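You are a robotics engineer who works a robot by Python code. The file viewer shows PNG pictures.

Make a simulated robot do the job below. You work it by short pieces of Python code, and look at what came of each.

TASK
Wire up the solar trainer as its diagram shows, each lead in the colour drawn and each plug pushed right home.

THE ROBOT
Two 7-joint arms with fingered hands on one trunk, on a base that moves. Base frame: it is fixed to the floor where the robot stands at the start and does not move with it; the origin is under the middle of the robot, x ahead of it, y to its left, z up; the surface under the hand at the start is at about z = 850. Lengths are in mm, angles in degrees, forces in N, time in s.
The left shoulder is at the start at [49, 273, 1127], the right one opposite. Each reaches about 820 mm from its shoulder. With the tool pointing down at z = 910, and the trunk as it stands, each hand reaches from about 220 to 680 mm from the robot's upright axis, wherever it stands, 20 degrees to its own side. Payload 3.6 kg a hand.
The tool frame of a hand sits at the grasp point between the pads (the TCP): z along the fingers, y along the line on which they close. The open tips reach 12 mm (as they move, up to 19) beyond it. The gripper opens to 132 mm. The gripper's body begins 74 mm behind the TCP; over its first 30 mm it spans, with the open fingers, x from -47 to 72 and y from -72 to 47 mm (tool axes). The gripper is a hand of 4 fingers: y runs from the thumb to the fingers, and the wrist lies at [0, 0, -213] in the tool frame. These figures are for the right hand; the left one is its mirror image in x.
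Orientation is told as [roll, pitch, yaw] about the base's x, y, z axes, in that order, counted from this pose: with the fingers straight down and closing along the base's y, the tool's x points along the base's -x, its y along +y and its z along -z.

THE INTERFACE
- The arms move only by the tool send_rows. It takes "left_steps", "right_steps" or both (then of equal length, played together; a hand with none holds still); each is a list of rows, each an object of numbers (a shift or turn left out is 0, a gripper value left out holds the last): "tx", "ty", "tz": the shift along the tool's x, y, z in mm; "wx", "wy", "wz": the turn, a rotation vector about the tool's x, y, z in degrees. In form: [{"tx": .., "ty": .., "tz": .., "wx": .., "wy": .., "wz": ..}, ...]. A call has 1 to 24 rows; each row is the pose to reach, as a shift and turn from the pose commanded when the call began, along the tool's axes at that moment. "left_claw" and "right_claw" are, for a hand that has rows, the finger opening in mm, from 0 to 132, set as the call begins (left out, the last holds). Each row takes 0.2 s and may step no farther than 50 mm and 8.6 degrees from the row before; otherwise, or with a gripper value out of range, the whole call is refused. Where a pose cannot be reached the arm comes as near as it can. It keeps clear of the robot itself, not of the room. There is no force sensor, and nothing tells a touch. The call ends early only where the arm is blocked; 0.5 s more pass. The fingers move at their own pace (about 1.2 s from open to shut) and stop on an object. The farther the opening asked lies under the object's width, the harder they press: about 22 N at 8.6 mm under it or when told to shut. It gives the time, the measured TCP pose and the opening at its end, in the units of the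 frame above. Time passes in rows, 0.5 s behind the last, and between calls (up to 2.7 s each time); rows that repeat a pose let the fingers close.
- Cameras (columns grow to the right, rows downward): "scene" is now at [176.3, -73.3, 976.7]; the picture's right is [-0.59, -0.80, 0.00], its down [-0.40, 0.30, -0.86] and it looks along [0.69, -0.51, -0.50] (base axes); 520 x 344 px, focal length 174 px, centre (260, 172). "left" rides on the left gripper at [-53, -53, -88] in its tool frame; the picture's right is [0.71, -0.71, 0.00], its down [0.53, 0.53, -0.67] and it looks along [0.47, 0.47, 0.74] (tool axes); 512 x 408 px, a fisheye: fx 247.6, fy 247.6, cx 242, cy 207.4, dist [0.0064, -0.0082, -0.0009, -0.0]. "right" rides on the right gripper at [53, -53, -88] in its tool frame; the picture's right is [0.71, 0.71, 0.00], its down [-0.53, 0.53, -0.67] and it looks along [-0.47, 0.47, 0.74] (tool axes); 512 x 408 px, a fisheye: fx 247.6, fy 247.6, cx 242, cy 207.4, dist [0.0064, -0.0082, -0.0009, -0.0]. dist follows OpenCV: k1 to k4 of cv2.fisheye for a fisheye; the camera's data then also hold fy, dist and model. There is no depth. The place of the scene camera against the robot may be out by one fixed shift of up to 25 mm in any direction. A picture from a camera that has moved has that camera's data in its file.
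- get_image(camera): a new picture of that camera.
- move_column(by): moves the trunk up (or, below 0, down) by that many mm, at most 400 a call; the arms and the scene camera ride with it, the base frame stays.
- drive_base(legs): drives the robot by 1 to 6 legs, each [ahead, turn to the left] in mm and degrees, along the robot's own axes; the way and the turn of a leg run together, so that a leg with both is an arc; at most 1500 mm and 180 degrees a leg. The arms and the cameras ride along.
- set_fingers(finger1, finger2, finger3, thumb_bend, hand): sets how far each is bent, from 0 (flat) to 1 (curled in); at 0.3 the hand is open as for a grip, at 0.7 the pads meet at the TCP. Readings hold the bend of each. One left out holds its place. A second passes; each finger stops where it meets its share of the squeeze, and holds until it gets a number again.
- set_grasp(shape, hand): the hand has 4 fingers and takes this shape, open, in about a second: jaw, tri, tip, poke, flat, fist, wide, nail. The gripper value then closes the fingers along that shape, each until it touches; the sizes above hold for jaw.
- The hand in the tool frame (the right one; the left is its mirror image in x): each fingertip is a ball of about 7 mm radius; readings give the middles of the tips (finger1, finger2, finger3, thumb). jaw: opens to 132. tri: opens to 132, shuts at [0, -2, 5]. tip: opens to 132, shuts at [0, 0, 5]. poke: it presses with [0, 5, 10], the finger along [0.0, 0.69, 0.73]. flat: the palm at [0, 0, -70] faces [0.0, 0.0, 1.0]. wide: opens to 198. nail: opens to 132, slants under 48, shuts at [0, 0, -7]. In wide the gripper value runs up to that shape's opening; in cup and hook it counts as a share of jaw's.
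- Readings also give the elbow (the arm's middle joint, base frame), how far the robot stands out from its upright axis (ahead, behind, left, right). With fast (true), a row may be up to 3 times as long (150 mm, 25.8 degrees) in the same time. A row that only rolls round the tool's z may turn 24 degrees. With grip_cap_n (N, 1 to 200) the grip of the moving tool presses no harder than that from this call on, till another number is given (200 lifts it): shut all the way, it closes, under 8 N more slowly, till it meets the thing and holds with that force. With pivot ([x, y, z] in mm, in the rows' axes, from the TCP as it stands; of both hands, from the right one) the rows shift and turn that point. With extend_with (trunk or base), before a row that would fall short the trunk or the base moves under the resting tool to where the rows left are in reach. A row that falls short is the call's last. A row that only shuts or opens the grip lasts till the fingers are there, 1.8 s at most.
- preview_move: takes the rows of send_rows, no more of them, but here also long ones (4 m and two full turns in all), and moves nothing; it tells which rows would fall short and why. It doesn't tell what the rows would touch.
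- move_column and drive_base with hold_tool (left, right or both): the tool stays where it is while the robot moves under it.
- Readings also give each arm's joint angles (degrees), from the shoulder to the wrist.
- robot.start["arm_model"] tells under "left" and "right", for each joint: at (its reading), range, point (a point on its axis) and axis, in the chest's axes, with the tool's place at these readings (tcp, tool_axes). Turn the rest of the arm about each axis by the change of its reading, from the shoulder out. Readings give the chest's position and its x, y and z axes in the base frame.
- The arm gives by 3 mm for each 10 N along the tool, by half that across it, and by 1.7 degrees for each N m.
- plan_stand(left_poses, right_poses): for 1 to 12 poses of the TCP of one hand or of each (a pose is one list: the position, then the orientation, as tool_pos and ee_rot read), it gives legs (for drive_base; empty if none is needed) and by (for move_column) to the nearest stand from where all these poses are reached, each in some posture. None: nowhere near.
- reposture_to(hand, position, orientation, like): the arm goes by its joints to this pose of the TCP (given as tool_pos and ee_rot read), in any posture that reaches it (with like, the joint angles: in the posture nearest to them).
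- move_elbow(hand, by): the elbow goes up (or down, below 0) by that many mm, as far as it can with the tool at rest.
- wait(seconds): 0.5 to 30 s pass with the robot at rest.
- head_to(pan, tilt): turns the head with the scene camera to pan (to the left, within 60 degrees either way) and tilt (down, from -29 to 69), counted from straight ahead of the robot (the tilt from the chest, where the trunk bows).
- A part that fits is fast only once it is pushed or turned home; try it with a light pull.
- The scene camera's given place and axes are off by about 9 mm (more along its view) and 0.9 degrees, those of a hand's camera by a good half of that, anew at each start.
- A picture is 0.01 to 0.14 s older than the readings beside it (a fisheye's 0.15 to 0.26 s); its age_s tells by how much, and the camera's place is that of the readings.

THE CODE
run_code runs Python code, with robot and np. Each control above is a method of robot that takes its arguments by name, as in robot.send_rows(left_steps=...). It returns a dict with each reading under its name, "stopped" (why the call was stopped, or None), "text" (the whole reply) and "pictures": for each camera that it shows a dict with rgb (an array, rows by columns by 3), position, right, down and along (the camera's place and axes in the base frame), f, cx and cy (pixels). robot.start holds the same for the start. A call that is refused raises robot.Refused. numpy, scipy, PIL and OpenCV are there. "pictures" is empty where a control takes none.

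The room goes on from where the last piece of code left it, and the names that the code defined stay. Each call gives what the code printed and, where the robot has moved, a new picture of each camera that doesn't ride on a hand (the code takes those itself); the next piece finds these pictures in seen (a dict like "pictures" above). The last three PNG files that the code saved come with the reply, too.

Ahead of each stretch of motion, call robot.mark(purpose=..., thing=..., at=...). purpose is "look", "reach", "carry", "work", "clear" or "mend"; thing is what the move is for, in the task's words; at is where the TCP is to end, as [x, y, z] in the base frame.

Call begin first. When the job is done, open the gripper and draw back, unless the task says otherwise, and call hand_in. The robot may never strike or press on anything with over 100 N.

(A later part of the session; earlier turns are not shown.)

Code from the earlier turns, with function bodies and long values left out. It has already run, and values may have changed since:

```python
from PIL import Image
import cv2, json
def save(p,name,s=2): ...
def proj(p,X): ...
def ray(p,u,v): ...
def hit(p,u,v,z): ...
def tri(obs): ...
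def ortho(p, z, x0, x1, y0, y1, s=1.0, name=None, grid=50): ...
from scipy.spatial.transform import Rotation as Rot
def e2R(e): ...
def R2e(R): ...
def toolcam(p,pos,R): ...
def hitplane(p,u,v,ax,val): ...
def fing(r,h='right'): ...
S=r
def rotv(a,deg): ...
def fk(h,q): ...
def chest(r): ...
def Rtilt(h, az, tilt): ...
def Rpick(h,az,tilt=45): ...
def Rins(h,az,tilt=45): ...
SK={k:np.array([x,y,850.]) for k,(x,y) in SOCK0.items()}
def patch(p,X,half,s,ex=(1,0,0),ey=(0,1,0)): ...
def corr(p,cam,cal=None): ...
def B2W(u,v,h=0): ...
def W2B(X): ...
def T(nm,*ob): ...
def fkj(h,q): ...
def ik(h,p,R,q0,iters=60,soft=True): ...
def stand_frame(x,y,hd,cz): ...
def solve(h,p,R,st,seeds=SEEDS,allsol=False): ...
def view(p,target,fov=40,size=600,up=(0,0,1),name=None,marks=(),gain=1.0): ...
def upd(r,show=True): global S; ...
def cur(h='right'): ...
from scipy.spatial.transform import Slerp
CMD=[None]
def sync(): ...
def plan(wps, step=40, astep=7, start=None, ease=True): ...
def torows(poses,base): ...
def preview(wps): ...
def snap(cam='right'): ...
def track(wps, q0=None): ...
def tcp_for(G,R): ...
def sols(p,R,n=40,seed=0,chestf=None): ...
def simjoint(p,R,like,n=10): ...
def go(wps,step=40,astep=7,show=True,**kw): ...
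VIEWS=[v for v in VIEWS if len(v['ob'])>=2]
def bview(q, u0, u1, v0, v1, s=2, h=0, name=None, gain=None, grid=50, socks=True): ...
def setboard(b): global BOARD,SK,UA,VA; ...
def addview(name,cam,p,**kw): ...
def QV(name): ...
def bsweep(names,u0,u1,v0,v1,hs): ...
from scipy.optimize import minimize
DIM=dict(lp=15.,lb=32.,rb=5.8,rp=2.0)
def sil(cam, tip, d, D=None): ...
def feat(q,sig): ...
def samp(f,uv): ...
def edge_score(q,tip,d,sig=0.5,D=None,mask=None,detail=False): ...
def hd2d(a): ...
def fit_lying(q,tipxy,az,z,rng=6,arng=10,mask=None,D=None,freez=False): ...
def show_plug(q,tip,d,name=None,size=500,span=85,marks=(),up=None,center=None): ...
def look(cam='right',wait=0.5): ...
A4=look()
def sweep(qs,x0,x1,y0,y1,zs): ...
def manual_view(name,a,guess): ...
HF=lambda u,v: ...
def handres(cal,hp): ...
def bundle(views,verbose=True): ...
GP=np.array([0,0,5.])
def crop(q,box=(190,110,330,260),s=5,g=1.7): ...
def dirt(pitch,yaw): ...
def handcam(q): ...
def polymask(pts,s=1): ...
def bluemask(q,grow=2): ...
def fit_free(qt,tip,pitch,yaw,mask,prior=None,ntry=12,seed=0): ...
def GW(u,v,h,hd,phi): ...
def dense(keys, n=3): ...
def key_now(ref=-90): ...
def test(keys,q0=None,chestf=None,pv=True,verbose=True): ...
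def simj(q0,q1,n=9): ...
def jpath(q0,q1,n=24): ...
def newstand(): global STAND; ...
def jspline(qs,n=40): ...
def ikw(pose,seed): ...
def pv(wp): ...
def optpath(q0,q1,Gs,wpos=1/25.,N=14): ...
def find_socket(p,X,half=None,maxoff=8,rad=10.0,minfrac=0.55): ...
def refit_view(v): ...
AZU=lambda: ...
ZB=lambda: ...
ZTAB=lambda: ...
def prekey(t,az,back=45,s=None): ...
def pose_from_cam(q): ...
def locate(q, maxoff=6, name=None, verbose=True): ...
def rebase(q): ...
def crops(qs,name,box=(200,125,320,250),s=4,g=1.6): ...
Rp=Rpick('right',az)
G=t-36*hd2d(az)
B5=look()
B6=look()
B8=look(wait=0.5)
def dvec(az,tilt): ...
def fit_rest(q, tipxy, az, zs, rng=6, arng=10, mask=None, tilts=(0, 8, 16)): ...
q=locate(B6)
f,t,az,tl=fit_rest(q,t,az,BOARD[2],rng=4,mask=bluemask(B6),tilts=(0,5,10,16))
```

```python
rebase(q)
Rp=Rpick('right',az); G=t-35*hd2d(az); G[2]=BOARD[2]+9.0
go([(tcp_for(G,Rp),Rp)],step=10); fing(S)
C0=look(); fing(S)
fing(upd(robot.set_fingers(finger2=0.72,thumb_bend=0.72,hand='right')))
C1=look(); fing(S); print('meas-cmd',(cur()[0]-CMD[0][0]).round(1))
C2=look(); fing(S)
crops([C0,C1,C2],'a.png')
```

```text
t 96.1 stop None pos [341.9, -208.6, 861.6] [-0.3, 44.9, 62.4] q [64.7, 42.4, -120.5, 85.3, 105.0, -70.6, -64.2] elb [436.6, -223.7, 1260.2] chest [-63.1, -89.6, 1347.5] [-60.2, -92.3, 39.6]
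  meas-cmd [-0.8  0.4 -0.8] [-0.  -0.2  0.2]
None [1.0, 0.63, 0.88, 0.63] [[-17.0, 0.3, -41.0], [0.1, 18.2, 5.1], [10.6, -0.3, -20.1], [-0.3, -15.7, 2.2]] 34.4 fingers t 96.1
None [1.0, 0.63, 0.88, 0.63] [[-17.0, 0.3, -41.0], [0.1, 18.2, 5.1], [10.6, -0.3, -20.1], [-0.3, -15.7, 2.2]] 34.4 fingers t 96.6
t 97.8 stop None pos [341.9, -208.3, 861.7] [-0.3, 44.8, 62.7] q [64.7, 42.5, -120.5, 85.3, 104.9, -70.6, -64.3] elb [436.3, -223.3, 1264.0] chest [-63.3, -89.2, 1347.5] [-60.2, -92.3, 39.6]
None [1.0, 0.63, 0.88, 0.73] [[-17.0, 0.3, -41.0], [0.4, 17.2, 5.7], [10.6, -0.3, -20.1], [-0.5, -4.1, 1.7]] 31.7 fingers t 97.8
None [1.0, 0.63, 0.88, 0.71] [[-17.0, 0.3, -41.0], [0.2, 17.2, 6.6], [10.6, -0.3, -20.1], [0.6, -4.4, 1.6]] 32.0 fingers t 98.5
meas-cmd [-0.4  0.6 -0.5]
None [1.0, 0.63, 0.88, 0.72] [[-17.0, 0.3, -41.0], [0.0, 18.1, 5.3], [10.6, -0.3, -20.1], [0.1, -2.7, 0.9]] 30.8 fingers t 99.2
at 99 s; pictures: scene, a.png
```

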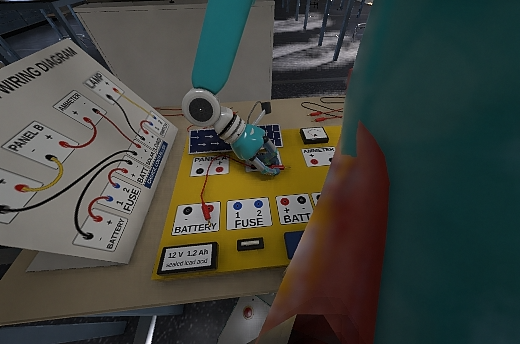

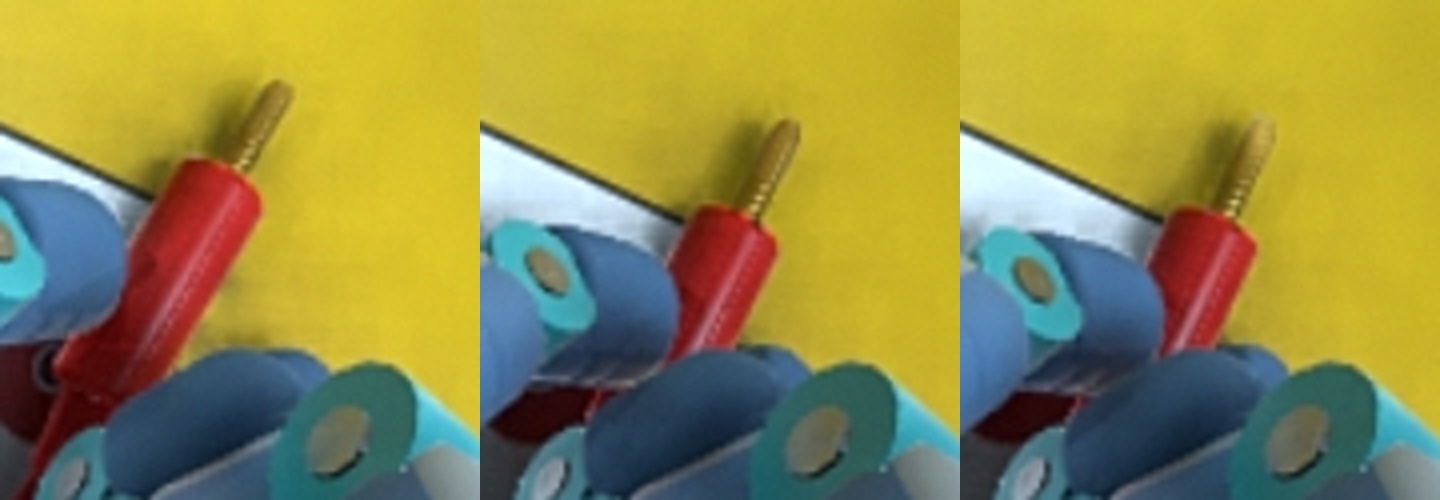

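```python
fing(upd(robot.set_fingers(finger2=0.66,thumb_bend=0.60,hand='right'),False))
go([(CMD[0][0]+[0,0,5],CMD[0][1])],step=10); fing(S)
C3=look(); fing(S); q=locate(C3); rebase(q)
f,t,az,tl=fit_rest(q,t,az,BOARD[2],rng=8,arng=15,mask=bluemask(C3),tilts=(0,)); print(W2B(t).round(1),az,tl)
pos,R=CMD[0]; print('tip in tool',(R.T@(t-pos)).round(1),'dir',(R.T@hd2d(az)).round(2))
show_plug(q,t,hd2d(az),'a.png',marks=[pos+R@np.array(S['right_fingertips'][i]) for i in(1,3)]);
```

```text
None [1.0, 0.64, 0.88, 0.64] [[-17.0, 0.3, -41.0], [-0.3, 16.1, 6.6], [10.6, -0.3, -20.1], [-0.1, -16.9, 4.7]] 36.0 fingers t 100.8
t 101.5 stop None pos [341.6, -208.1, 866.7] [-0.3, 44.9, 62.5] q [65.2, 43.1, -120.5, 86.4, 104.8, -70.7, -63.8] elb [439.4, -227.6, 1264.5] chest [-63.2, -89.3, 1347.5] [-60.2, -92.3, 39.6]
  meas-cmd [-1.1  0.9 -0.7] [-0.  -0.2  0.3]
None [1.0, 0.65, 0.88, 0.61] [[-17.0, 0.3, -41.0], [-0.1, 14.6, 6.2], [10.6, -0.3, -20.1], [0.0, -21.2, 4.8]] 37.8 fingers t 101.5
None [1.0, 0.65, 0.88, 0.6] [[-17.0, 0.3, -41.0], [-0.1, 14.6, 6.2], [10.6, -0.3, -20.1], [-0.3, -19.1, 2.1]] 35.4 fingers t 102.2
located by 11 sockets: shift [0.1 1.1 0.3] rot [-0.04 -0.04  0.02] rms 0.06
  fit by tilt [(0, np.float64(47.3))]
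[244.3  90.9   5.8] -117.1970333687869 0
tip in tool [18.4  5.3 34.4] dir [ 0.71 -0.    0.71]
at 102 s; pictures: scene, a.png
```

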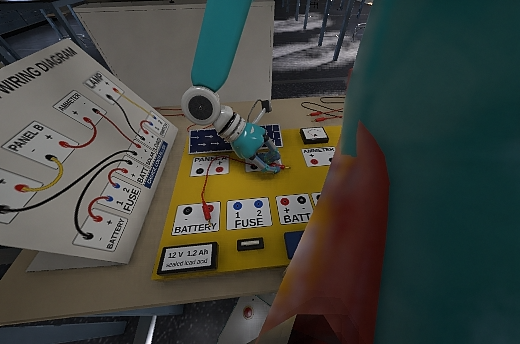

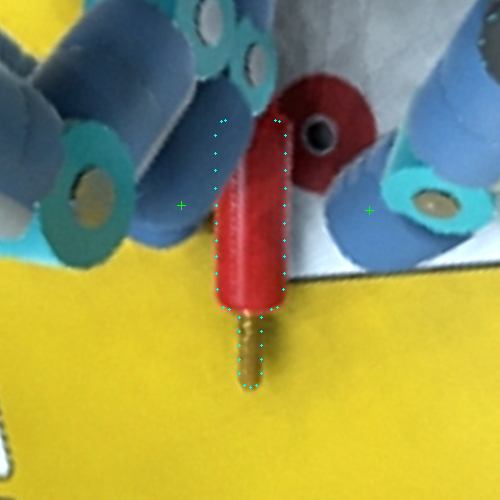

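```python
def Rgrasp(az,roll=-6,tilt=45): return rotv(hd2d(az),roll)@Rpick('right',az,tilt)
Rp=Rgrasp(az); G=t-35*hd2d(az); G[2]=BOARD[2]+8.0; GP2=np.array([0,1.2,4.5])
pG=G-Rp@GP2
go([(pG+[0,0,5],Rp),(pG,Rp)],step=8); fing(S)
D0=look(); fing(S); print('meas-cmd',(cur()[0]-CMD[0][0]).round(1))
fing(upd(robot.set_fingers(finger2=0.71,thumb_bend=0.69,hand='right'),False))
D1=look(); fing(S); print('meas-cmd',(cur()[0]-CMD[0][0]).round(1))
robot.mark(purpose="carry",thing="red plug to FUSE 1",at=list(B2W(108,0,55).round()))
go([(pG+[0,0,45],Rp)],step=15); fing(S)
D2=look(); fing(S)
crops([D0,D1,D2],'a.png')
```

```text
t 103.2 stop None pos [338.9, -205.9, 862.2] [8.2, 44.6, 68.6] q [62.9, 43.9, -118.0, 83.6, 107.5, -71.1, -71.7] elb [435.2, -233.9, 1257.0] chest [-63.2, -89.4, 1347.5] [-60.2, -92.3, 39.6]
  meas-cmd [-0.2  0.3  1.3] [ 0.  -0.2  0. ]
None [1.0, 0.65, 0.88, 0.6] [[-17.0, 0.3, -41.0], [-0.1, 14.6, 6.2], [10.6, -0.3, -20.1], [-0.3, -19.1, 2.1]] 34.7 fingers t 103.2
None [1.0, 0.65, 0.88, 0.37] [[-17.0, 0.3, -41.0], [-0.1, 14.6, 6.2], [10.6, -0.3, -20.1], [-0.3, -20.4, 1.6]] 34.4 fingers t 103.9
meas-cmd [-0.5  0.3  0.8]
None [1.0, 0.66, 0.88, 0.69] [[-17.0, 0.3, -41.0], [-0.2, 11.4, 7.3], [10.6, -0.3, -20.1], [-0.4, -7.9, -0.8]] 29.0 fingers t 105.6
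None [1.0, 0.64, 0.88, 0.68] [[-17.0, 0.3, -41.0], [0.3, 15.4, 8.3], [10.6, -0.3, -20.1], [-0.3, -5.2, -2.6]] 27.8 fingers t 106.3
meas-cmd [1.2 0.3 0.9]
t 107.8 stop None pos [338.2, -206.8, 906.3] [8.2, 44.7, 68.6] q [68.4, 49.0, -118.6, 93.0, 108.1, -72.3, -68.4] elb [448.6, -245.6, 1291.9] chest [-63.1, -89.3, 1347.4] [-60.2, -92.3, 39.6]
  meas-cmd [-0.9 -0.6  0.4] [-0.1 -0.2  0. ]
None [1.0, 0.62, 0.88, 0.7] [[-17.0, 0.3, -41.0], [0.0, 18.2, 8.5], [10.6, -0.3, -20.1], [-0.2, -2.4, -2.6]] 26.8 fingers t 107.8
None [1.0, 0.61, 0.88, 0.7] [[-17.0, 0.3, -41.0], [0.0, 18.2, 8.5], [10.6, -0.3, -20.1], [-0.2, -2.4, -2.6]] 26.3 fingers t 108.5
at 108 s; pictures: scene, a.png
```

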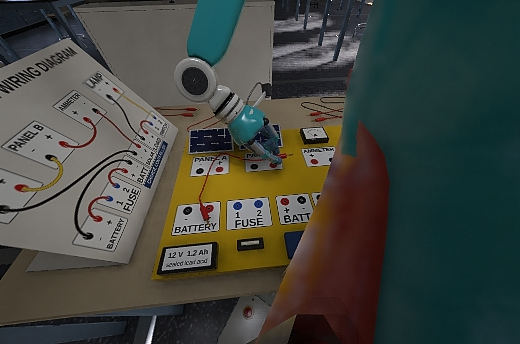

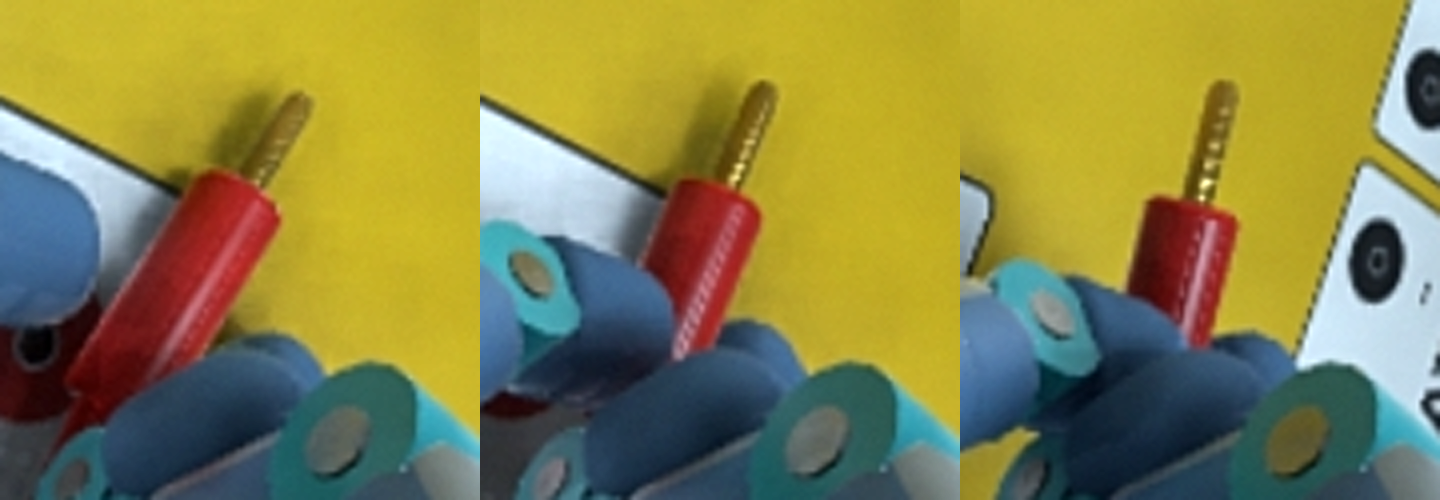

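```python
robot.mark(purpose="mend",thing="red plug",at=list((pG+[0,0,8]).round()))
go([(pG+[0,0,8],Rp)],step=20); fing(S)
fing(upd(robot.set_fingers(finger2=0.68,thumb_bend=0.668,hand='right'),False))
E0=look(); fing(S)
go([(pG+[0,0,8],Rp)],grip_cap_n=200); fing(S)
E1=look(wait=1); fing(S)
E2=look(wait=1); fing(S)
crops([E0,E1,E2],'a.png')
```

```text
t 109.8 stop None pos [338.2, -205.1, 869.1] [8.3, 44.6, 68.7] q [63.7, 44.8, -117.8, 85.5, 107.3, -71.4, -70.9] elb [441.6, -239.0, 1261.6] chest [-63.1, -89.3, 1347.4] [-60.2, -92.3, 39.6]
  meas-cmd [-0.9  1.1  0.2] [ 0.  -0.1  0. ]
None [1.0, 0.61, 0.88, 0.74] [[-17.0, 0.3, -41.0], [0.0, 18.2, 8.5], [10.6, -0.3, -20.1], [0.1, -0.1, -5.3]] 24.7 fingers t 109.8
None [1.0, 0.65, 0.88, 0.7] [[-17.0, 0.3, -41.0], [-0.2, 12.7, 7.0], [10.6, -0.3, -20.1], [-0.7, -9.6, -1.2]] 29.1 fingers t 111.3
None [1.0, 0.65, 0.88, 0.67] [[-17.0, 0.3, -41.0], [-0.2, 12.7, 7.0], [10.6, -0.3, -20.1], [0.2, -6.4, -2.6]] 26.9 fingers t 111.8
t 112.5 stop None pos [338.4, -205.4, 869.3] [8.4, 44.6, 68.7] q [63.7, 44.9, -117.8, 85.5, 107.3, -71.4, -70.8] elb [441.6, -239.0, 1261.6] chest [-63.1, -89.3, 1347.4] [-60.2, -92.3, 39.6]
  meas-cmd [-0.7  0.8  0.4] [ 0.1 -0.1 -0. ]
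None [1.0, 0.65, 0.89, 0.67] [[-17.0, 0.3, -41.0], [-0.2, 12.7, 7.0], [12.2, 0.6, -22.5], [-0.4, -6.8, -2.2]] 28.9 fingers t 112.5
None [1.0, 0.65, 0.89, 0.7] [[-17.0, 0.3, -41.0], [-0.2, 12.7, 7.0], [12.2, 0.6, -22.5], [0.3, -7.6, 0.0]] 30.4 fingers t 113.5
None [1.0, 0.65, 0.89, 0.69] [[-17.0, 0.3, -41.0], [-0.2, 12.7, 7.0], [12.2, 0.6, -22.5], [0.5, -7.3, -3.2]] 27.7 fingers t 114.5
at 114 s; pictures: scene, a.png
```

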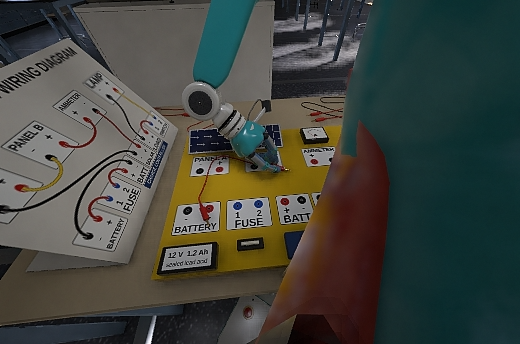

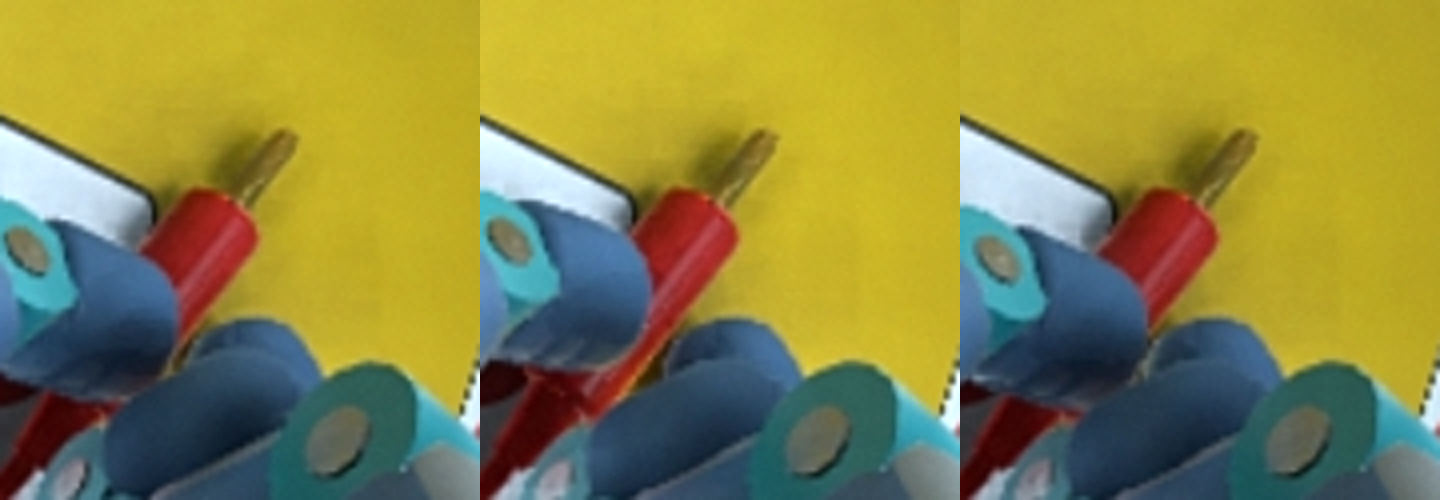

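```python
def Rtilt(h,az,tilt):
    a=np.radians(az); t=np.radians(tilt); d=np.array([np.cos(a),np.sin(a),0]); up=np.array([0,0,1.])
    z=np.sin(t)*d-np.cos(t)*up; y=-(np.cos(t)*d+np.sin(t)*up)
    return np.stack([np.cross(y,z),y,z],1)
def dirt(pitch,yaw):
    a=np.radians(pitch); b=np.radians(yaw); return np.array([np.sin(b),-np.sin(a)*np.cos(b),np.cos(a)*np.cos(b)])
def key_now(ref=-90):
    p,R=CMD[0]; b=W2B(p+R@GP); x=R[:,0]; hd=np.degrees(np.arctan2(x[0],-x[1])); hd=(hd-ref+180)%360-180+ref
    d=hd2d(hd); tilt=np.degrees(np.arctan2(R[:,2]@d,-R[2,2])); return [*b,hd,45-tilt]
fing(upd(robot.set_fingers(finger2=0.55,thumb_bend=0.55,finger1=0.6,finger3=0.6,hand='right'),False))
p_,R_=CMD[0]; Rm=Rpick('right',az,0)
k1=prekey(t,az,back=50)
wp=[(p_+[0,0,45]-25*hd2d(az),Rot.from_matrix([R_,Rpick('right',az)]).mean().as_matrix()),GW(*k1)]
wp=[(wp[0][0],Slerp([0,1],Rot.from_matrix([R_,wp[1][1]]))(0.35).as_matrix()),(wp[1][0]+[0,0,25],Slerp([0,1],Rot.from_matrix([R_,wp[1][1]]))(0.8).as_matrix()),wp[1]]
for p_,R_ in plan(wp)[::2]:
    pts=np.array([[72,-72,-74],[72,-72,-104],[47,47,-74],[-47,47,-74],[-47,-47,-74],[60,0,-48],[0,60,-48],[0,-60,-48],[-60,0,-48]])@R_.T+p_
    print(W2B(p_).round(),'lowest',W2B(pts[pts[:,2].argmin()]).round())
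ok=pv(wp)
```

```text
None [0.83, 0.56, 0.74, 0.55] [[-3.7, 0.2, -16.3], [0.2, 30.2, 5.2], [-4.4, -0.2, -3.8], [-0.6, -30.7, 4.8]] 22.3 fingers t 115.7
[204. 101.  25.] lowest [130. 121.  17.]
[193. 104.  49.] lowest [123. 136.  41.]
[184. 106.  63.] lowest [121. 150.  59.]
[178. 107.  67.] lowest [123. 161.  68.]
[172. 107.  70.] lowest [98. 89. 71.]
[169. 108.  71.] lowest [ 93. 102.  67.]
[169. 108.  62.] lowest [ 93. 115.  54.]
[169. 108.  46.] lowest [ 95. 124.  37.]
  preview 15 rows: every row is in reach
at 116 s; pictures: scene
```

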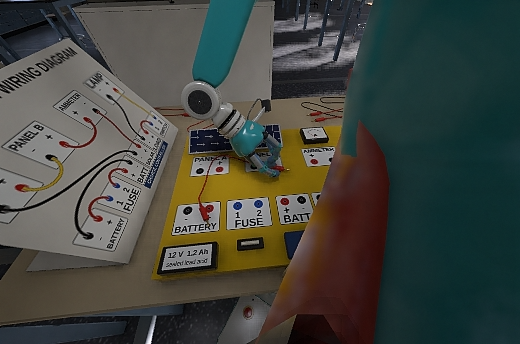

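```python
go(wp); fing(S)
fing(upd(robot.set_fingers(thumb_bend=1.0,hand='right'),False))
upd(robot.wait(seconds=0.7),False); fing(S)
fing(upd(robot.set_fingers(finger2=1.0,finger1=0.63,finger3=0.63,hand='right'),False))
F0=look(wait=1.0); fing(S)
F1=look(wait=0.7); fing(S)
F2=look(wait=0.5); fing(S)
save(F2,'a.png')
```

```text
t 119.0 stop None pos [354.2, -170.5, 895.8] [-44.9, -0.3, -26.9] q [72.9, 39.1, -124.9, 84.3, 113.7, -71.3, 23.2] elb [435.8, -191.6, 1290.9] chest [-63.3, -88.7, 1349.2] [-60.2, -92.3, 39.6]
  meas-cmd [-1.3  0.5  0.1] [-0.  -0.3  0.3]
None [0.6, 0.55, 0.6, 0.55] [[23.5, -0.9, 5.3], [0.4, 31.1, 5.6], [-23.0, 0.8, 5.1], [-0.4, -32.0, 5.5]] 24.4 fingers t 119.0
None [0.6, 0.55, 0.6, 1.0] [[23.5, -0.9, 5.3], [0.4, 31.1, 5.6], [-23.0, 0.8, 5.1], [-1.0, 22.0, -28.7]] 32.4 fingers t 120.3
None [0.6, 0.55, 0.6, 1.0] [[23.5, -0.9, 5.3], [0.4, 31.1, 5.6], [-23.0, 0.8, 5.1], [0.4, 23.4, -32.9]] 36.0 fingers t 121.0
None [0.63, 0.77, 0.63, 1.0] [[19.6, 0.5, 5.4], [-0.3, 1.0, -7.7], [-19.4, 1.2, 5.0], [0.1, 22.8, -33.4]] 33.7 fingers t 122.2
None [0.63, 0.84, 0.63, 1.0] [[19.6, 0.5, 5.4], [-0.3, -4.4, -17.1], [-19.4, 1.2, 5.0], [0.0, 22.6, -36.2]] 35.4 fingers t 123.2
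None [0.63, 0.86, 0.63, 1.0] [[19.6, 0.5, 5.4], [0.9, -5.3, -20.8], [-19.4, 1.2, 5.0], [-0.1, 23.3, -37.3]] 37.2 fingers t 123.9
None [0.63, 0.86, 0.63, 1.0] [[19.6, 0.5, 5.4], [0.9, -5.3, -20.8], [-19.4, 1.2, 5.0], [-0.1, 23.3, -37.3]] 37.1 fingers t 124.4
at 124 s; pictures: scene, a.png
```

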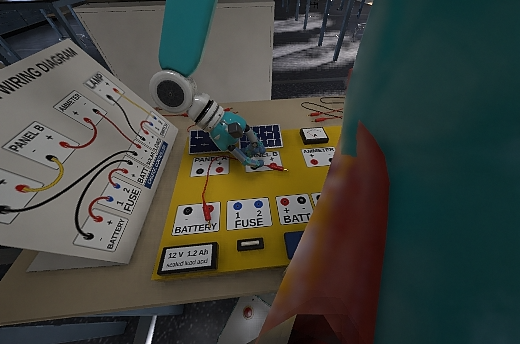

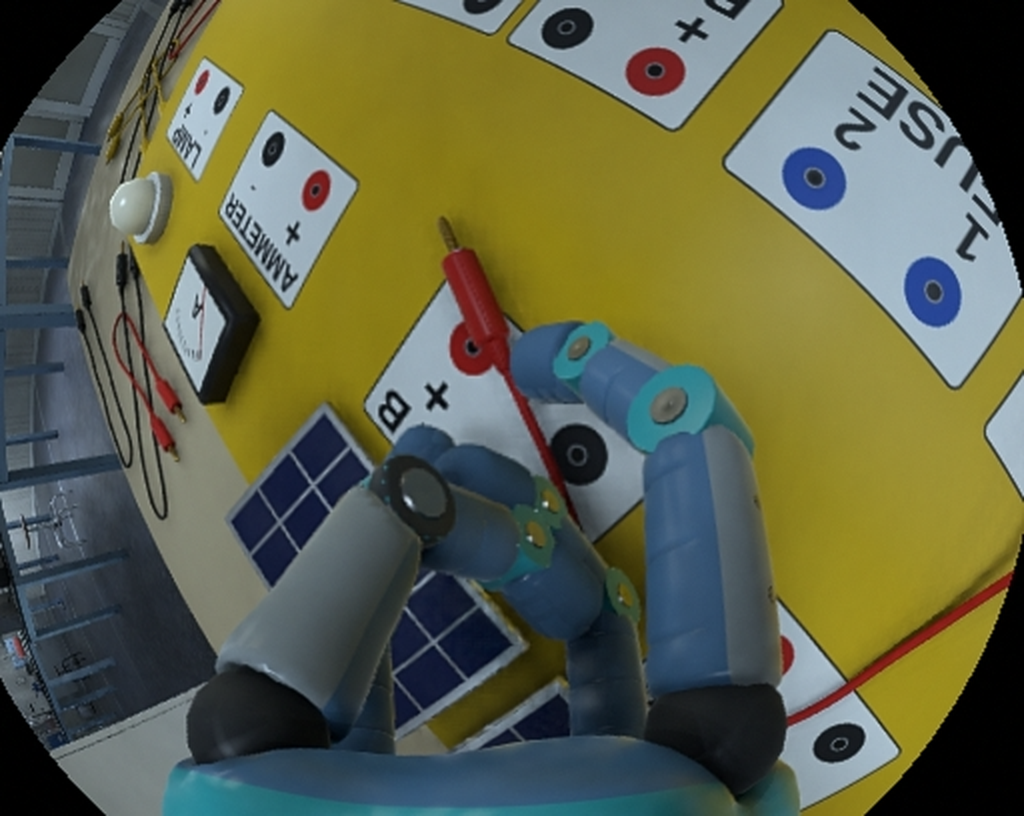

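```python
q=locate(F2,name='F2'); rebase(q)
f,t,az,tl=fit_rest(q,t,az,BOARD[2],rng=8,arng=15,mask=bluemask(F2),tilts=(0,)); print(W2B(t).round(1),az,tl)
show_plug(q,t,hd2d(az),'b.png',size=400)
Rp=Rpick('right',az); G=t-35*hd2d(az); G[2]=BOARD[2]+9.6
robot.mark(purpose="reach",thing="red plug",at=list(G.round()))
go([(tcp_for(G+[0,0,8],Rp)-6*Rp[:,2],Rp),(tcp_for(G,Rp),Rp)],step=15); fing(S)
G0=look(); fing(S); print('meas-cmd',(cur()[0]-CMD[0][0]).round(1))
fing(upd(robot.set_fingers(finger1=0.695,finger3=0.695,hand='right'),False))
G1=look(); fing(S); print('meas-cmd',(cur()[0]-CMD[0][0]).round(1))
G2=look(); fing(S)
BOX=(170,125,290,250)
crops([G0,G1,G2],'a.png',BOX)
```

```text
located by 10 sockets: shift [-1.7  0.9  0.2] rot [ 0.11  0.05 -0.04] rms 0.06
  fit by tilt [(0, np.float64(64.4))]
[239.2  83.1   5.8] -128.13586414520427 0
t 125.8 stop None pos [340.7, -203.4, 864.0] [-44.6, -0.2, -38.0] q [66.4, 43.1, -124.0, 82.7, 115.2, -65.9, 25.7] elb [438.4, -225.7, 1271.5] chest [-63.4, -88.9, 1349.3] [-60.2, -92.3, 39.6]
  meas-cmd [ 2.8 -1.2  1. ] [ 0.2 -0.4  0.1]
None [0.63, 0.87, 0.63, 1.0] [[19.6, 0.5, 5.4], [-0.1, -4.7, -22.2], [-17.9, 0.5, 4.4], [0.4, 23.1, -37.6]] 37.5 fingers t 125.8
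None [0.63, 0.87, 0.63, 1.0] [[19.6, 0.5, 5.4], [-0.1, -4.7, -22.2], [-17.9, 0.5, 4.4], [0.4, 23.1, -37.6]] 37.5 fingers t 126.5
meas-cmd [ 2.9 -1.2  1. ]
None [0.67, 0.87, 0.67, 1.0] [[9.0, -0.4, 5.5], [-0.1, -4.7, -22.2], [-10.8, 0.3, 6.3], [0.4, 23.1, -37.6]] 36.0 fingers t 127.8
None [0.67, 0.87, 0.68, 1.0] [[9.0, -0.4, 5.5], [-0.1, -4.7, -22.2], [-10.8, 0.3, 6.3], [0.0, 24.1, -37.9]] 35.9 fingers t 128.3
meas-cmd [ 2.7 -1.2  1.2]
None [0.67, 0.87, 0.68, 1.0] [[9.0, -0.4, 5.5], [-0.1, -4.7, -22.2], [-10.8, 0.3, 6.3], [0.0, 24.1, -37.9]] 36.2 fingers t 128.8
at 129 s; pictures: scene, b.png, a.png
```

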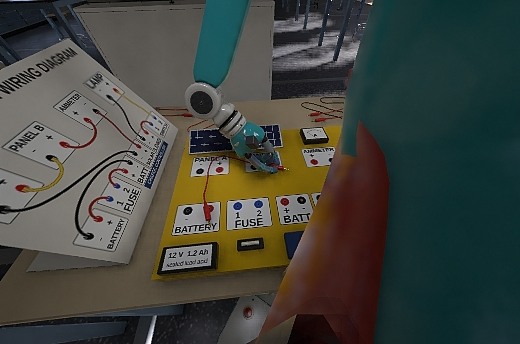

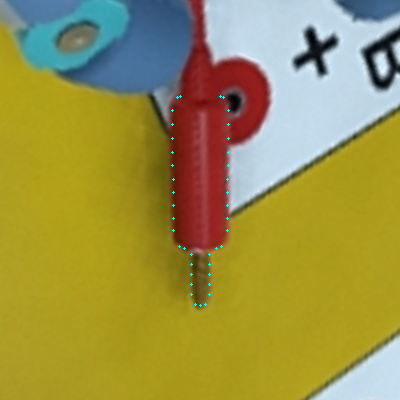

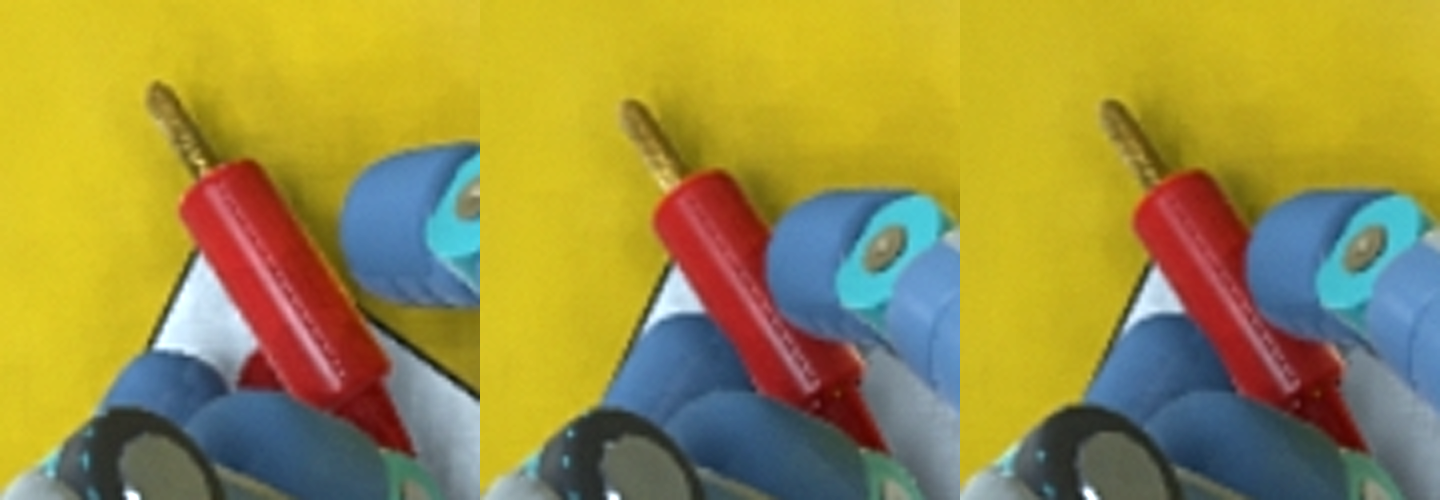

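```python
q=locate(G2); f,t,az,tl=fit_rest(q,t,az,BOARD[2],rng=4,arng=5,mask=bluemask(G2),tilts=(0,)); pos,R=pose_from_cam(q)
print('tip in tool',(R.T@(t-pos)).round(1),'dir',(R.T@hd2d(az)).round(3),'G height',W2B(pos+R@GP).round(1))
TIP=R.T@(t-pos); DIR=R.T@hd2d(az); rebase(q)
robot.mark(purpose="carry",thing="red plug to FUSE 1",at=list(B2W(108,0,55).round()))
k0=key_now()
keys=[k0,(k0[0]-3,k0[1],45,k0[3],0),(165,60,80,-128,45)]
test(keys+[(108,0,55,-128,90)])
go(dense(keys),step=25,astep=6); fing(S)
G3=look(); fing(S)
crops([G2,G3],'a.png',BOX)
```

```text
located by 8 sockets: shift [-1.6  0.5 -0.2] rot [ 0.04  0.04 -0.1 ] rms 0.06
  fit by tilt [(0, np.float64(48.2))]
tip in tool [ -3.8 -21.8  33.2] dir [-0.076 -0.708  0.702] G height [206.4  97.   10.5]
err 0.1 margin [97. 72. 30.  5. 53. 36. 68.] maxstep 14.0 end [  31.   52. -106.  130.  -29.  -79.  104.] elb [ 382. -369. 1173.]
    every row is in reach
t 131.4 stop None pos [313.5, -155.8, 933.3] [0.0, 0.3, -38.2] q [72.0, 64.8, -120.8, 132.3, 46.3, -51.4, 85.7] elb [455.7, -318.1, 1340.8] chest [-63.7, -88.1, 1346.4] [-60.2, -92.3, 39.6]
  meas-cmd [ 3.  -0.9 -1.5] [ 0.2  0.2 -0.2]
None [0.67, 0.87, 0.68, 1.0] [[9.0, -0.4, 5.5], [-0.1, -4.7, -22.2], [-10.8, 0.3, 6.3], [0.0, 24.1, -37.9]] 36.1 fingers t 131.4
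None [0.67, 0.87, 0.68, 1.0] [[9.0, -0.4, 5.5], [-0.1, -4.7, -22.2], [-10.8, 0.3, 6.3], [0.0, 24.1, -37.9]] 35.8 fingers t 131.9
at 132 s; pictures: scene, a.png
```

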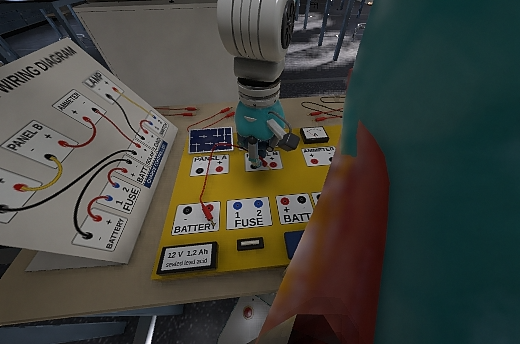

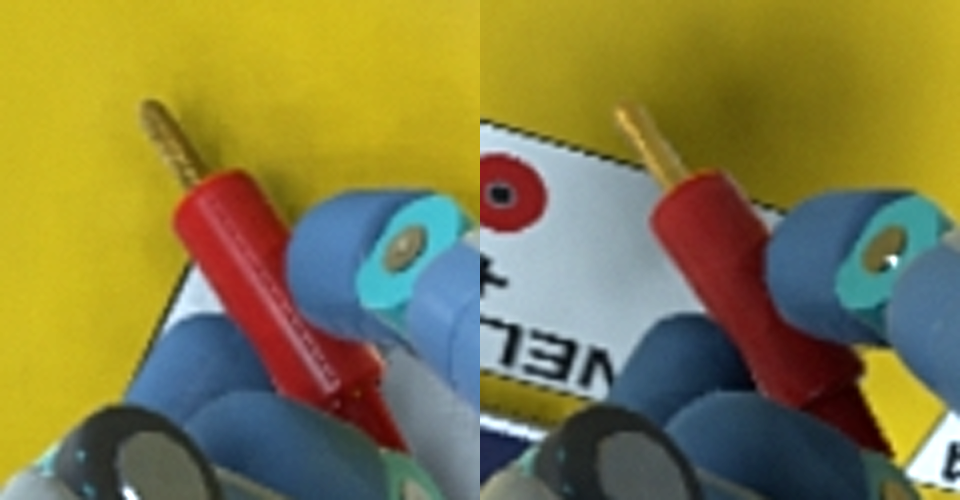

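```python
def upright(R,d):
    w=R@d; ax=np.cross(w,[0,0,-1.]); s=np.linalg.norm(ax)
    return R if s<1e-6 else rotv(ax,np.degrees(np.arctan2(s,-w[2])))@R
def ins_pose(k,hd,h,tip=None,d=None):
    tip=TIP if tip is None else tip; d=DIR if d is None else d
    R=upright(Rtilt('right',hd,-45),d); return SK[k]+[0,0,h]-R@tip,R
wp=dense([key_now(),(125,15,65,-128,80)])+[ins_pose('F1',-128,12)]
go(wp,step=25,astep=6); fing(S)
G4=look(); fing(S); save(G4,'a.png')
crops([G3,G4],'b.png',(160,100,290,250))
```

```text
t 134.1 stop None pos [263.7, -93.0, 899.9] [45.3, 4.5, -37.9] q [37.9, 51.8, -115.8, 128.8, -31.8, -77.7, 116.2] elb [399.5, -347.6, 1185.7] chest [-63.3, -88.1, 1348.7] [-60.2, -92.3, 39.6]
  meas-cmd [ 2.6 -2.4 -1. ] [0.1 0.1 0.1]
None [0.67, 0.87, 0.68, 1.0] [[9.0, -0.4, 5.5], [-0.1, -4.7, -22.2], [-10.8, 0.3, 6.3], [0.0, 24.1, -37.9]] 36.0 fingers t 134.1
None [0.67, 0.87, 0.68, 1.0] [[9.0, -0.4, 5.5], [-0.1, -4.7, -22.2], [-10.8, 0.3, 6.3], [0.0, 24.1, -37.9]] 36.2 fingers t 134.6
at 135 s; pictures: scene, a.png, b.png
```

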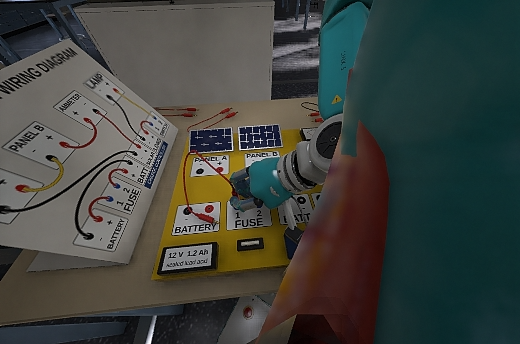

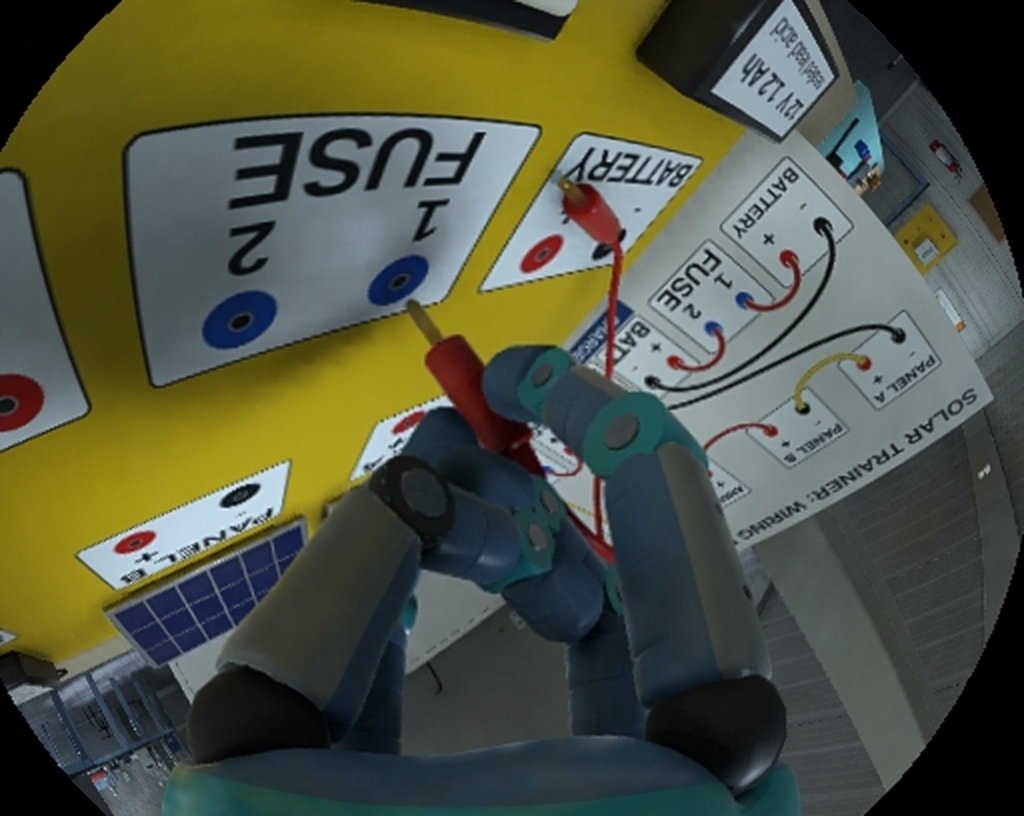

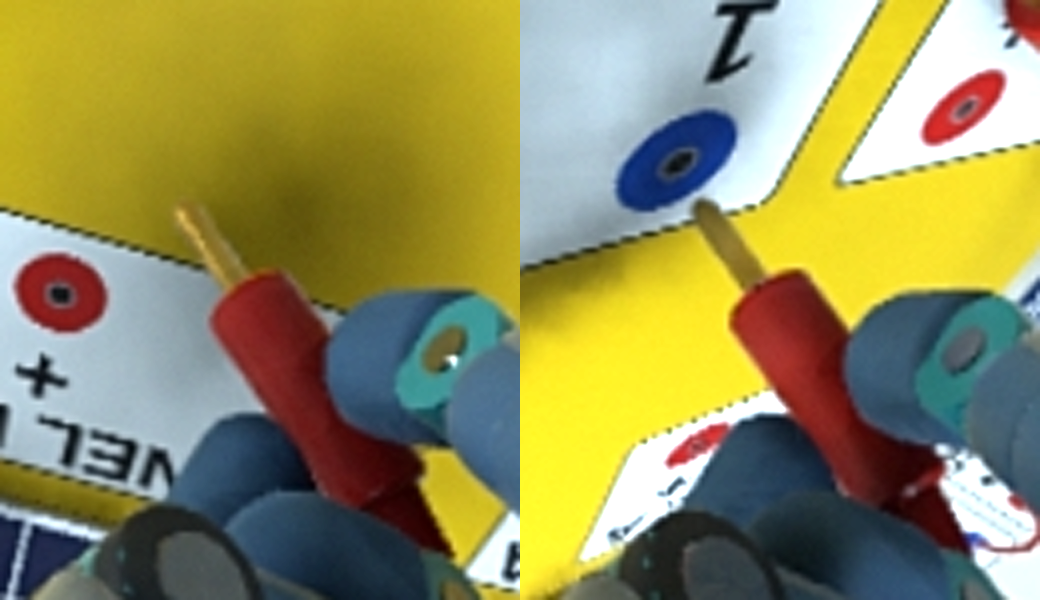

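```python
def fit_hand(q,tip0,d0,wide=1.0):
    qt=handcam(q); mask=bluemask(q)*0
    m=bluemask(q); m[:150]=0; near=np.zeros_like(m); near[165:,:]=1; mask=m*near
    s0=(tip0-GP)@d0; piv=tip0-s0*d0; e1=np.array([1.,0,0]); e2=np.cross(d0,e1); e2/=np.linalg.norm(e2)
    def pose(x):
        d=rotv(e1,x[3]*3)@rotv(e2,x[4]*1.5)@d0; return piv+x[:3]*0.6+s0*d,d
    def sc(x,sig): 
        t,d=pose(x); return -edge_score(qt,t,d,sig,None,mask)+0.12*np.sum(x**2)/wide**2
    rs=[]
    for x3 in(0,-2,2):
        x=np.array([0,0,0,x3*wide,0.])
        for sig in(1.2,0.4):
            r=minimize(sc,x,args=(sig,),method='Nelder-Mead',options=dict(initial_simplex=x+np.vstack([0*x,np.eye(5)*0.8]),xatol=.02,fatol=.003,maxfev=500)); x=r.x
        rs.append((r.fun,x))
    f,x=min(rs,key=lambda t:t[0]); t,d=pose(x)
    print('in hand: tip',t.round(1),'moved',(t-tip0).round(1),'pitch',round(x[3]*3,1),'yaw',round(x[4]*1.5,1),'score',round(-f,1)); return t,d
def aim(q,k,tip,d,name='a.png'):
    pos,R=pose_from_cam(q); t=pos+R@tip; dw=R@d
    Xs=hit(q,*q['ob'][k],BOARD[2]) if 'ob' in q and k in q['ob'] else SK[k]
    print('pin - hole',(t-Xs).round(2),'lean',np.degrees(dw[:2]).round(1))
    show_plug(q,t,dw,name,size=450,span=70,marks=[Xs,np.r_[t[:2],BOARD[2]]],up=(0,0,1),center=t+[0,0,12]); return Xs
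q=locate(G4,name='G4'); tip,d=fit_hand(G4,TIP,DIR); Xs=aim(q,'F1',tip,d)
```

```text
located by 7 sockets: shift [-3.4  1.2 -1.6] rot [-0.02  0.05 -0.1 ] rms 0.07
in hand: tip [ -3.7 -23.5  32.2] moved [ 0.1 -1.7 -1. ] pitch 3.9 yaw 0.1 score 59.8
pin - hole [-2.03 -2.44  8.94] lean [-2.5 -2.9]
at 135 s; pictures: a.png
```

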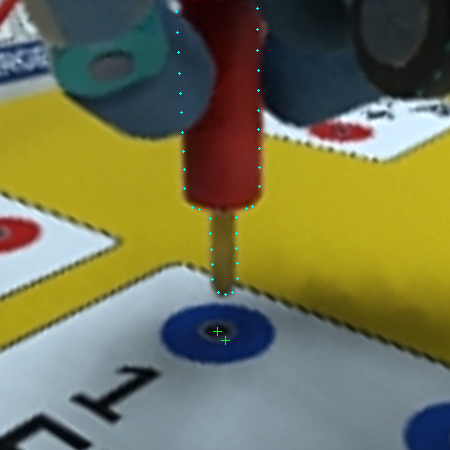

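```python
bundle(VIEWS,1); print([(v['name'],v['e'].round(1).tolist()) for v in VIEWS[-5:]])
def recal(q): o=corr(q['raw'],q['cam']); o['raw']=q['raw']; o['cam']=q['cam']; return o
def inhand_lying(q,t,az,zs):
    q=locate(recal(q),verbose=False) if zs>BOARD[2]-5 else recal(q)
    f,t,az,tl=fit_rest(q,t,az,zs,rng=4,arng=5,mask=bluemask(q),tilts=(0,)); pos,R=pose_from_cam(q)
    print('tip in tool',(R.T@(t-pos)).round(1),'dir',(R.T@hd2d(az)).round(3),'G over surface',round((pos+R@GP)[2]-zs,1)); return R.T@(t-pos),R.T@hd2d(az)
TIP,DIR=inhand_lying(G2,t,az,BOARD[2])
q=locate(recal(G4)); tip,d=fit_hand(G4,TIP,DIR); Xs=aim(q,'F1',tip,d)
rebase(q); R=upright(CMD[0][1],d)
go([(Xs+[0,0,2.5]-R@tip,R)],step=6,astep=3)
G5=look(); q=locate(G5); tip,d=fit_hand(G5,tip,d,0.5); Xs=aim(q,'F1',tip,d)
```

```text
boards {1: [294.18, 18.6, 850.46, -14.52], 2: [295.03, 18.99, 850.46, -14.6]}
right [-0.11 -5.36  1.64  0.09  0.38  0.34] scene [  4.96   5.69 -11.2   -0.95  -0.44   0.6 ] [ 68.2   6.6 -14.2   2. ] [ 55.  -55.1 -83.2]
[('A16', [0.1, -1.2, 0.4, 0.1, 0.0, 0.1]), ('L1', [0.3, 0.2, -0.1, -0.0, 0.1, 0.0]), ('A17', [-0.4, -0.5, -0.2, 0.1, 0.0, 0.1]), ('F2', [-0.0, -0.1, -0.0, 0.1, 0.0, -0.0]), ('G4', [0.3, -1.4, -1.0, -0.0, 0.1, -0.1])]
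  fit by tilt [(0, np.float64(48.2))]
tip in tool [ -3.2 -22.6  32.8] dir [-0.077 -0.709  0.701] G over surface 9.7
located by 7 sockets: shift [-1.5  0.5 -0.7] rot [-0.    0.05 -0.06] rms 0.06
in hand: tip [ -3.  -24.3  31.8] moved [ 0.1 -1.7 -1. ] pitch 3.8 yaw 0.1 score 59.8
pin - hole [-2.02 -2.44  8.94] lean [-2.5 -2.9]
t 135.2 stop None pos [263.2, -93.5, 894.3] [49.1, 4.2, -37.6] q [35.5, 50.7, -116.0, 125.6, -37.5, -78.5, 117.6] elb [390.8, -351.8, 1178.0] chest [-63.3, -88.0, 1348.7] [-60.2, -92.3, 39.6]
  meas-cmd [ 0.4 -1.6  2. ] [-0.1 -0.1 -0.1]
located by 7 sockets: shift [-1.5  0.1 -1.4] rot [-0.04  0.05  0.07] rms 0.06
in hand: tip [ -3.4 -23.8  32.7] moved [-0.4  0.5  0.9] pitch -1.3 yaw -0.4 score 59.3
pin - hole [1.17 0.98 3.  ] lean [1.2 0.8]
at 136 s; pictures: scene, a.png
```

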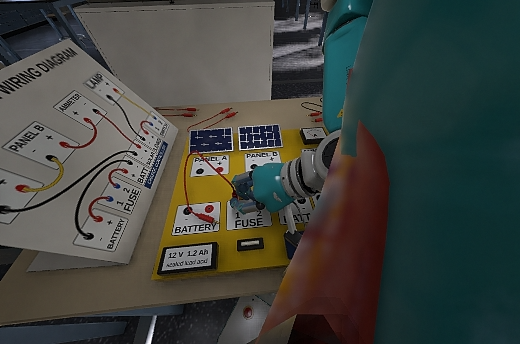

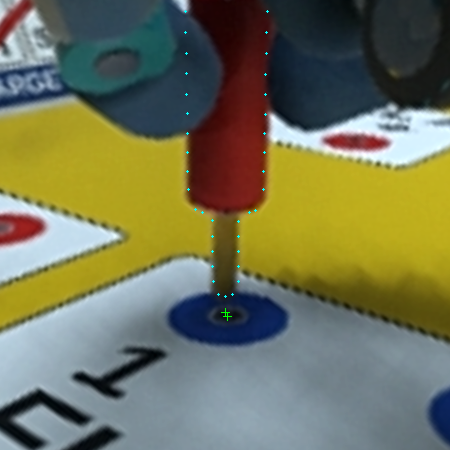

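```python
robot.mark(purpose="work",thing="red plug into FUSE 1",at=list((SK['F1']+[0,0,22]).round()))
rebase(q); p_,R=CMD[0]; e=p_+R@tip-Xs
p1=p_-np.r_[0.75*e[:2],0]
go([(p1-[0,0,1],R),(p1-[0,0,e[2]+7],R)],step=3); fing(S)
G6=look(); fing(S); q=locate(G6); tip2,d2=fit_hand(G6,tip,d,0.7); Xs=aim(q,'F1',tip2,d2)
print('cam pose - cmd',(pose_from_cam(q)[0]-CMD[0][0]).round(1))
```

```text
t 137.1 stop None pos [262.1, -92.3, 883.9] [49.3, 4.2, -37.5] q [34.6, 49.8, -115.7, 123.5, -38.3, -77.8, 118.3] elb [389.6, -346.8, 1174.4] chest [-63.6, -88.0, 1348.8] [-60.2, -92.3, 39.6]
  meas-cmd [-0.  -0.1  0.9] [ 0.1 -0.1 -0. ]
None [0.67, 0.87, 0.68, 1.0] [[9.0, -0.4, 5.5], [-0.1, -4.7, -22.2], [-9.4, 0.9, 5.4], [0.0, 24.1, -37.9]] 36.0 fingers t 137.1
None [0.67, 0.87, 0.68, 1.0] [[9.0, -0.4, 5.5], [-0.1, -4.7, -22.2], [-9.4, 0.9, 5.4], [0.0, 24.1, -37.9]] 36.2 fingers t 137.6
located by 6 sockets: shift [-1.6  0.1 -0.8] rot [-0.06  0.02  0.07] rms 0.07
in hand: tip [ -5.3 -22.3  32.7] moved [-1.9  1.5 -0. ] pitch -1.2 yaw -3.3 score 54.4
pin - hole [ 2.4   0.66 -5.4 ] lean [ 4.6 -0.2]
cam pose - cmd [-0.1  0.7  0.6]
at 138 s; pictures: scene, a.png
```

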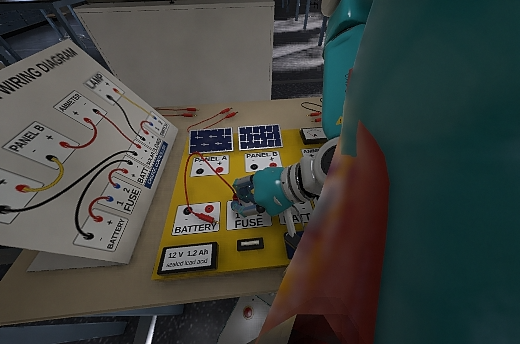

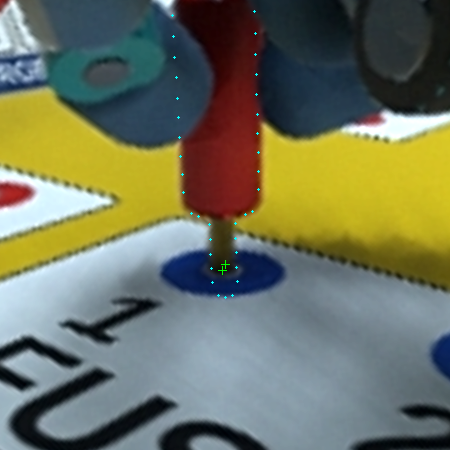

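```python
def seat_view(q,k,name=None,size=420,span=60):
    X=SK[k]; c=X+[0,0,14]; fov=2*np.degrees(np.arctan(span/2/np.linalg.norm(c-q['position'])))
    im,vq=view(q,c,fov,size); g=min(2.5,235/max(np.percentile(im.max(2),97),1)); im=np.clip(im*float(g),0,255).astype(np.uint8)
    for u,v in proj(vq,sil(q['position'],X-[0,0,DIM['lp']],np.array([0,0,-1.]))[0]):
        if v<proj(vq,X)[1]+14: cv2.circle(im,(int(round(u)),int(round(v))),1,(0,255,255),-1)
    if name: Image.fromarray(im).save(name)
    return im
p_,R=CMD[0]
go([(p_-[0,0,12.5],R)],step=4); fing(S)
G7=look(); fing(S); q=locate(G7); print('cam pose - cmd',(pose_from_cam(q)[0]-CMD[0][0]).round(1))
seat_view(q,'F1','a.png',600);
```

```text
t 139.0 stop None pos [263.6, -93.5, 873.7] [49.4, 4.1, -37.5] q [34.5, 48.7, -116.5, 121.1, -38.7, -77.4, 119.9] elb [384.6, -344.9, 1168.6] chest [-64.5, -89.4, 1348.3] [-60.2, -92.3, 39.6]
  meas-cmd [ 1.5 -1.3  3.2] [ 0.1 -0.2 -0. ]
None [0.68, 0.87, 0.69, 1.0] [[9.0, -0.4, 5.5], [-0.1, -4.7, -22.2], [-9.4, 0.9, 5.4], [0.0, 24.1, -37.9]] 36.2 fingers t 139.0
None [0.69, 0.87, 0.7, 1.0] [[7.9, -0.4, 5.2], [-0.1, -4.7, -22.2], [-8.3, 0.5, 4.1], [0.0, 24.1, -37.9]] 35.0 fingers t 139.7
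located by 7 sockets: shift [-1.   0.2  0.2] rot [-0.04 -0.02  0.02] rms 0.05
cam pose - cmd [-0.8 -1.   0.9]
at 140 s; pictures: scene, a.png
```

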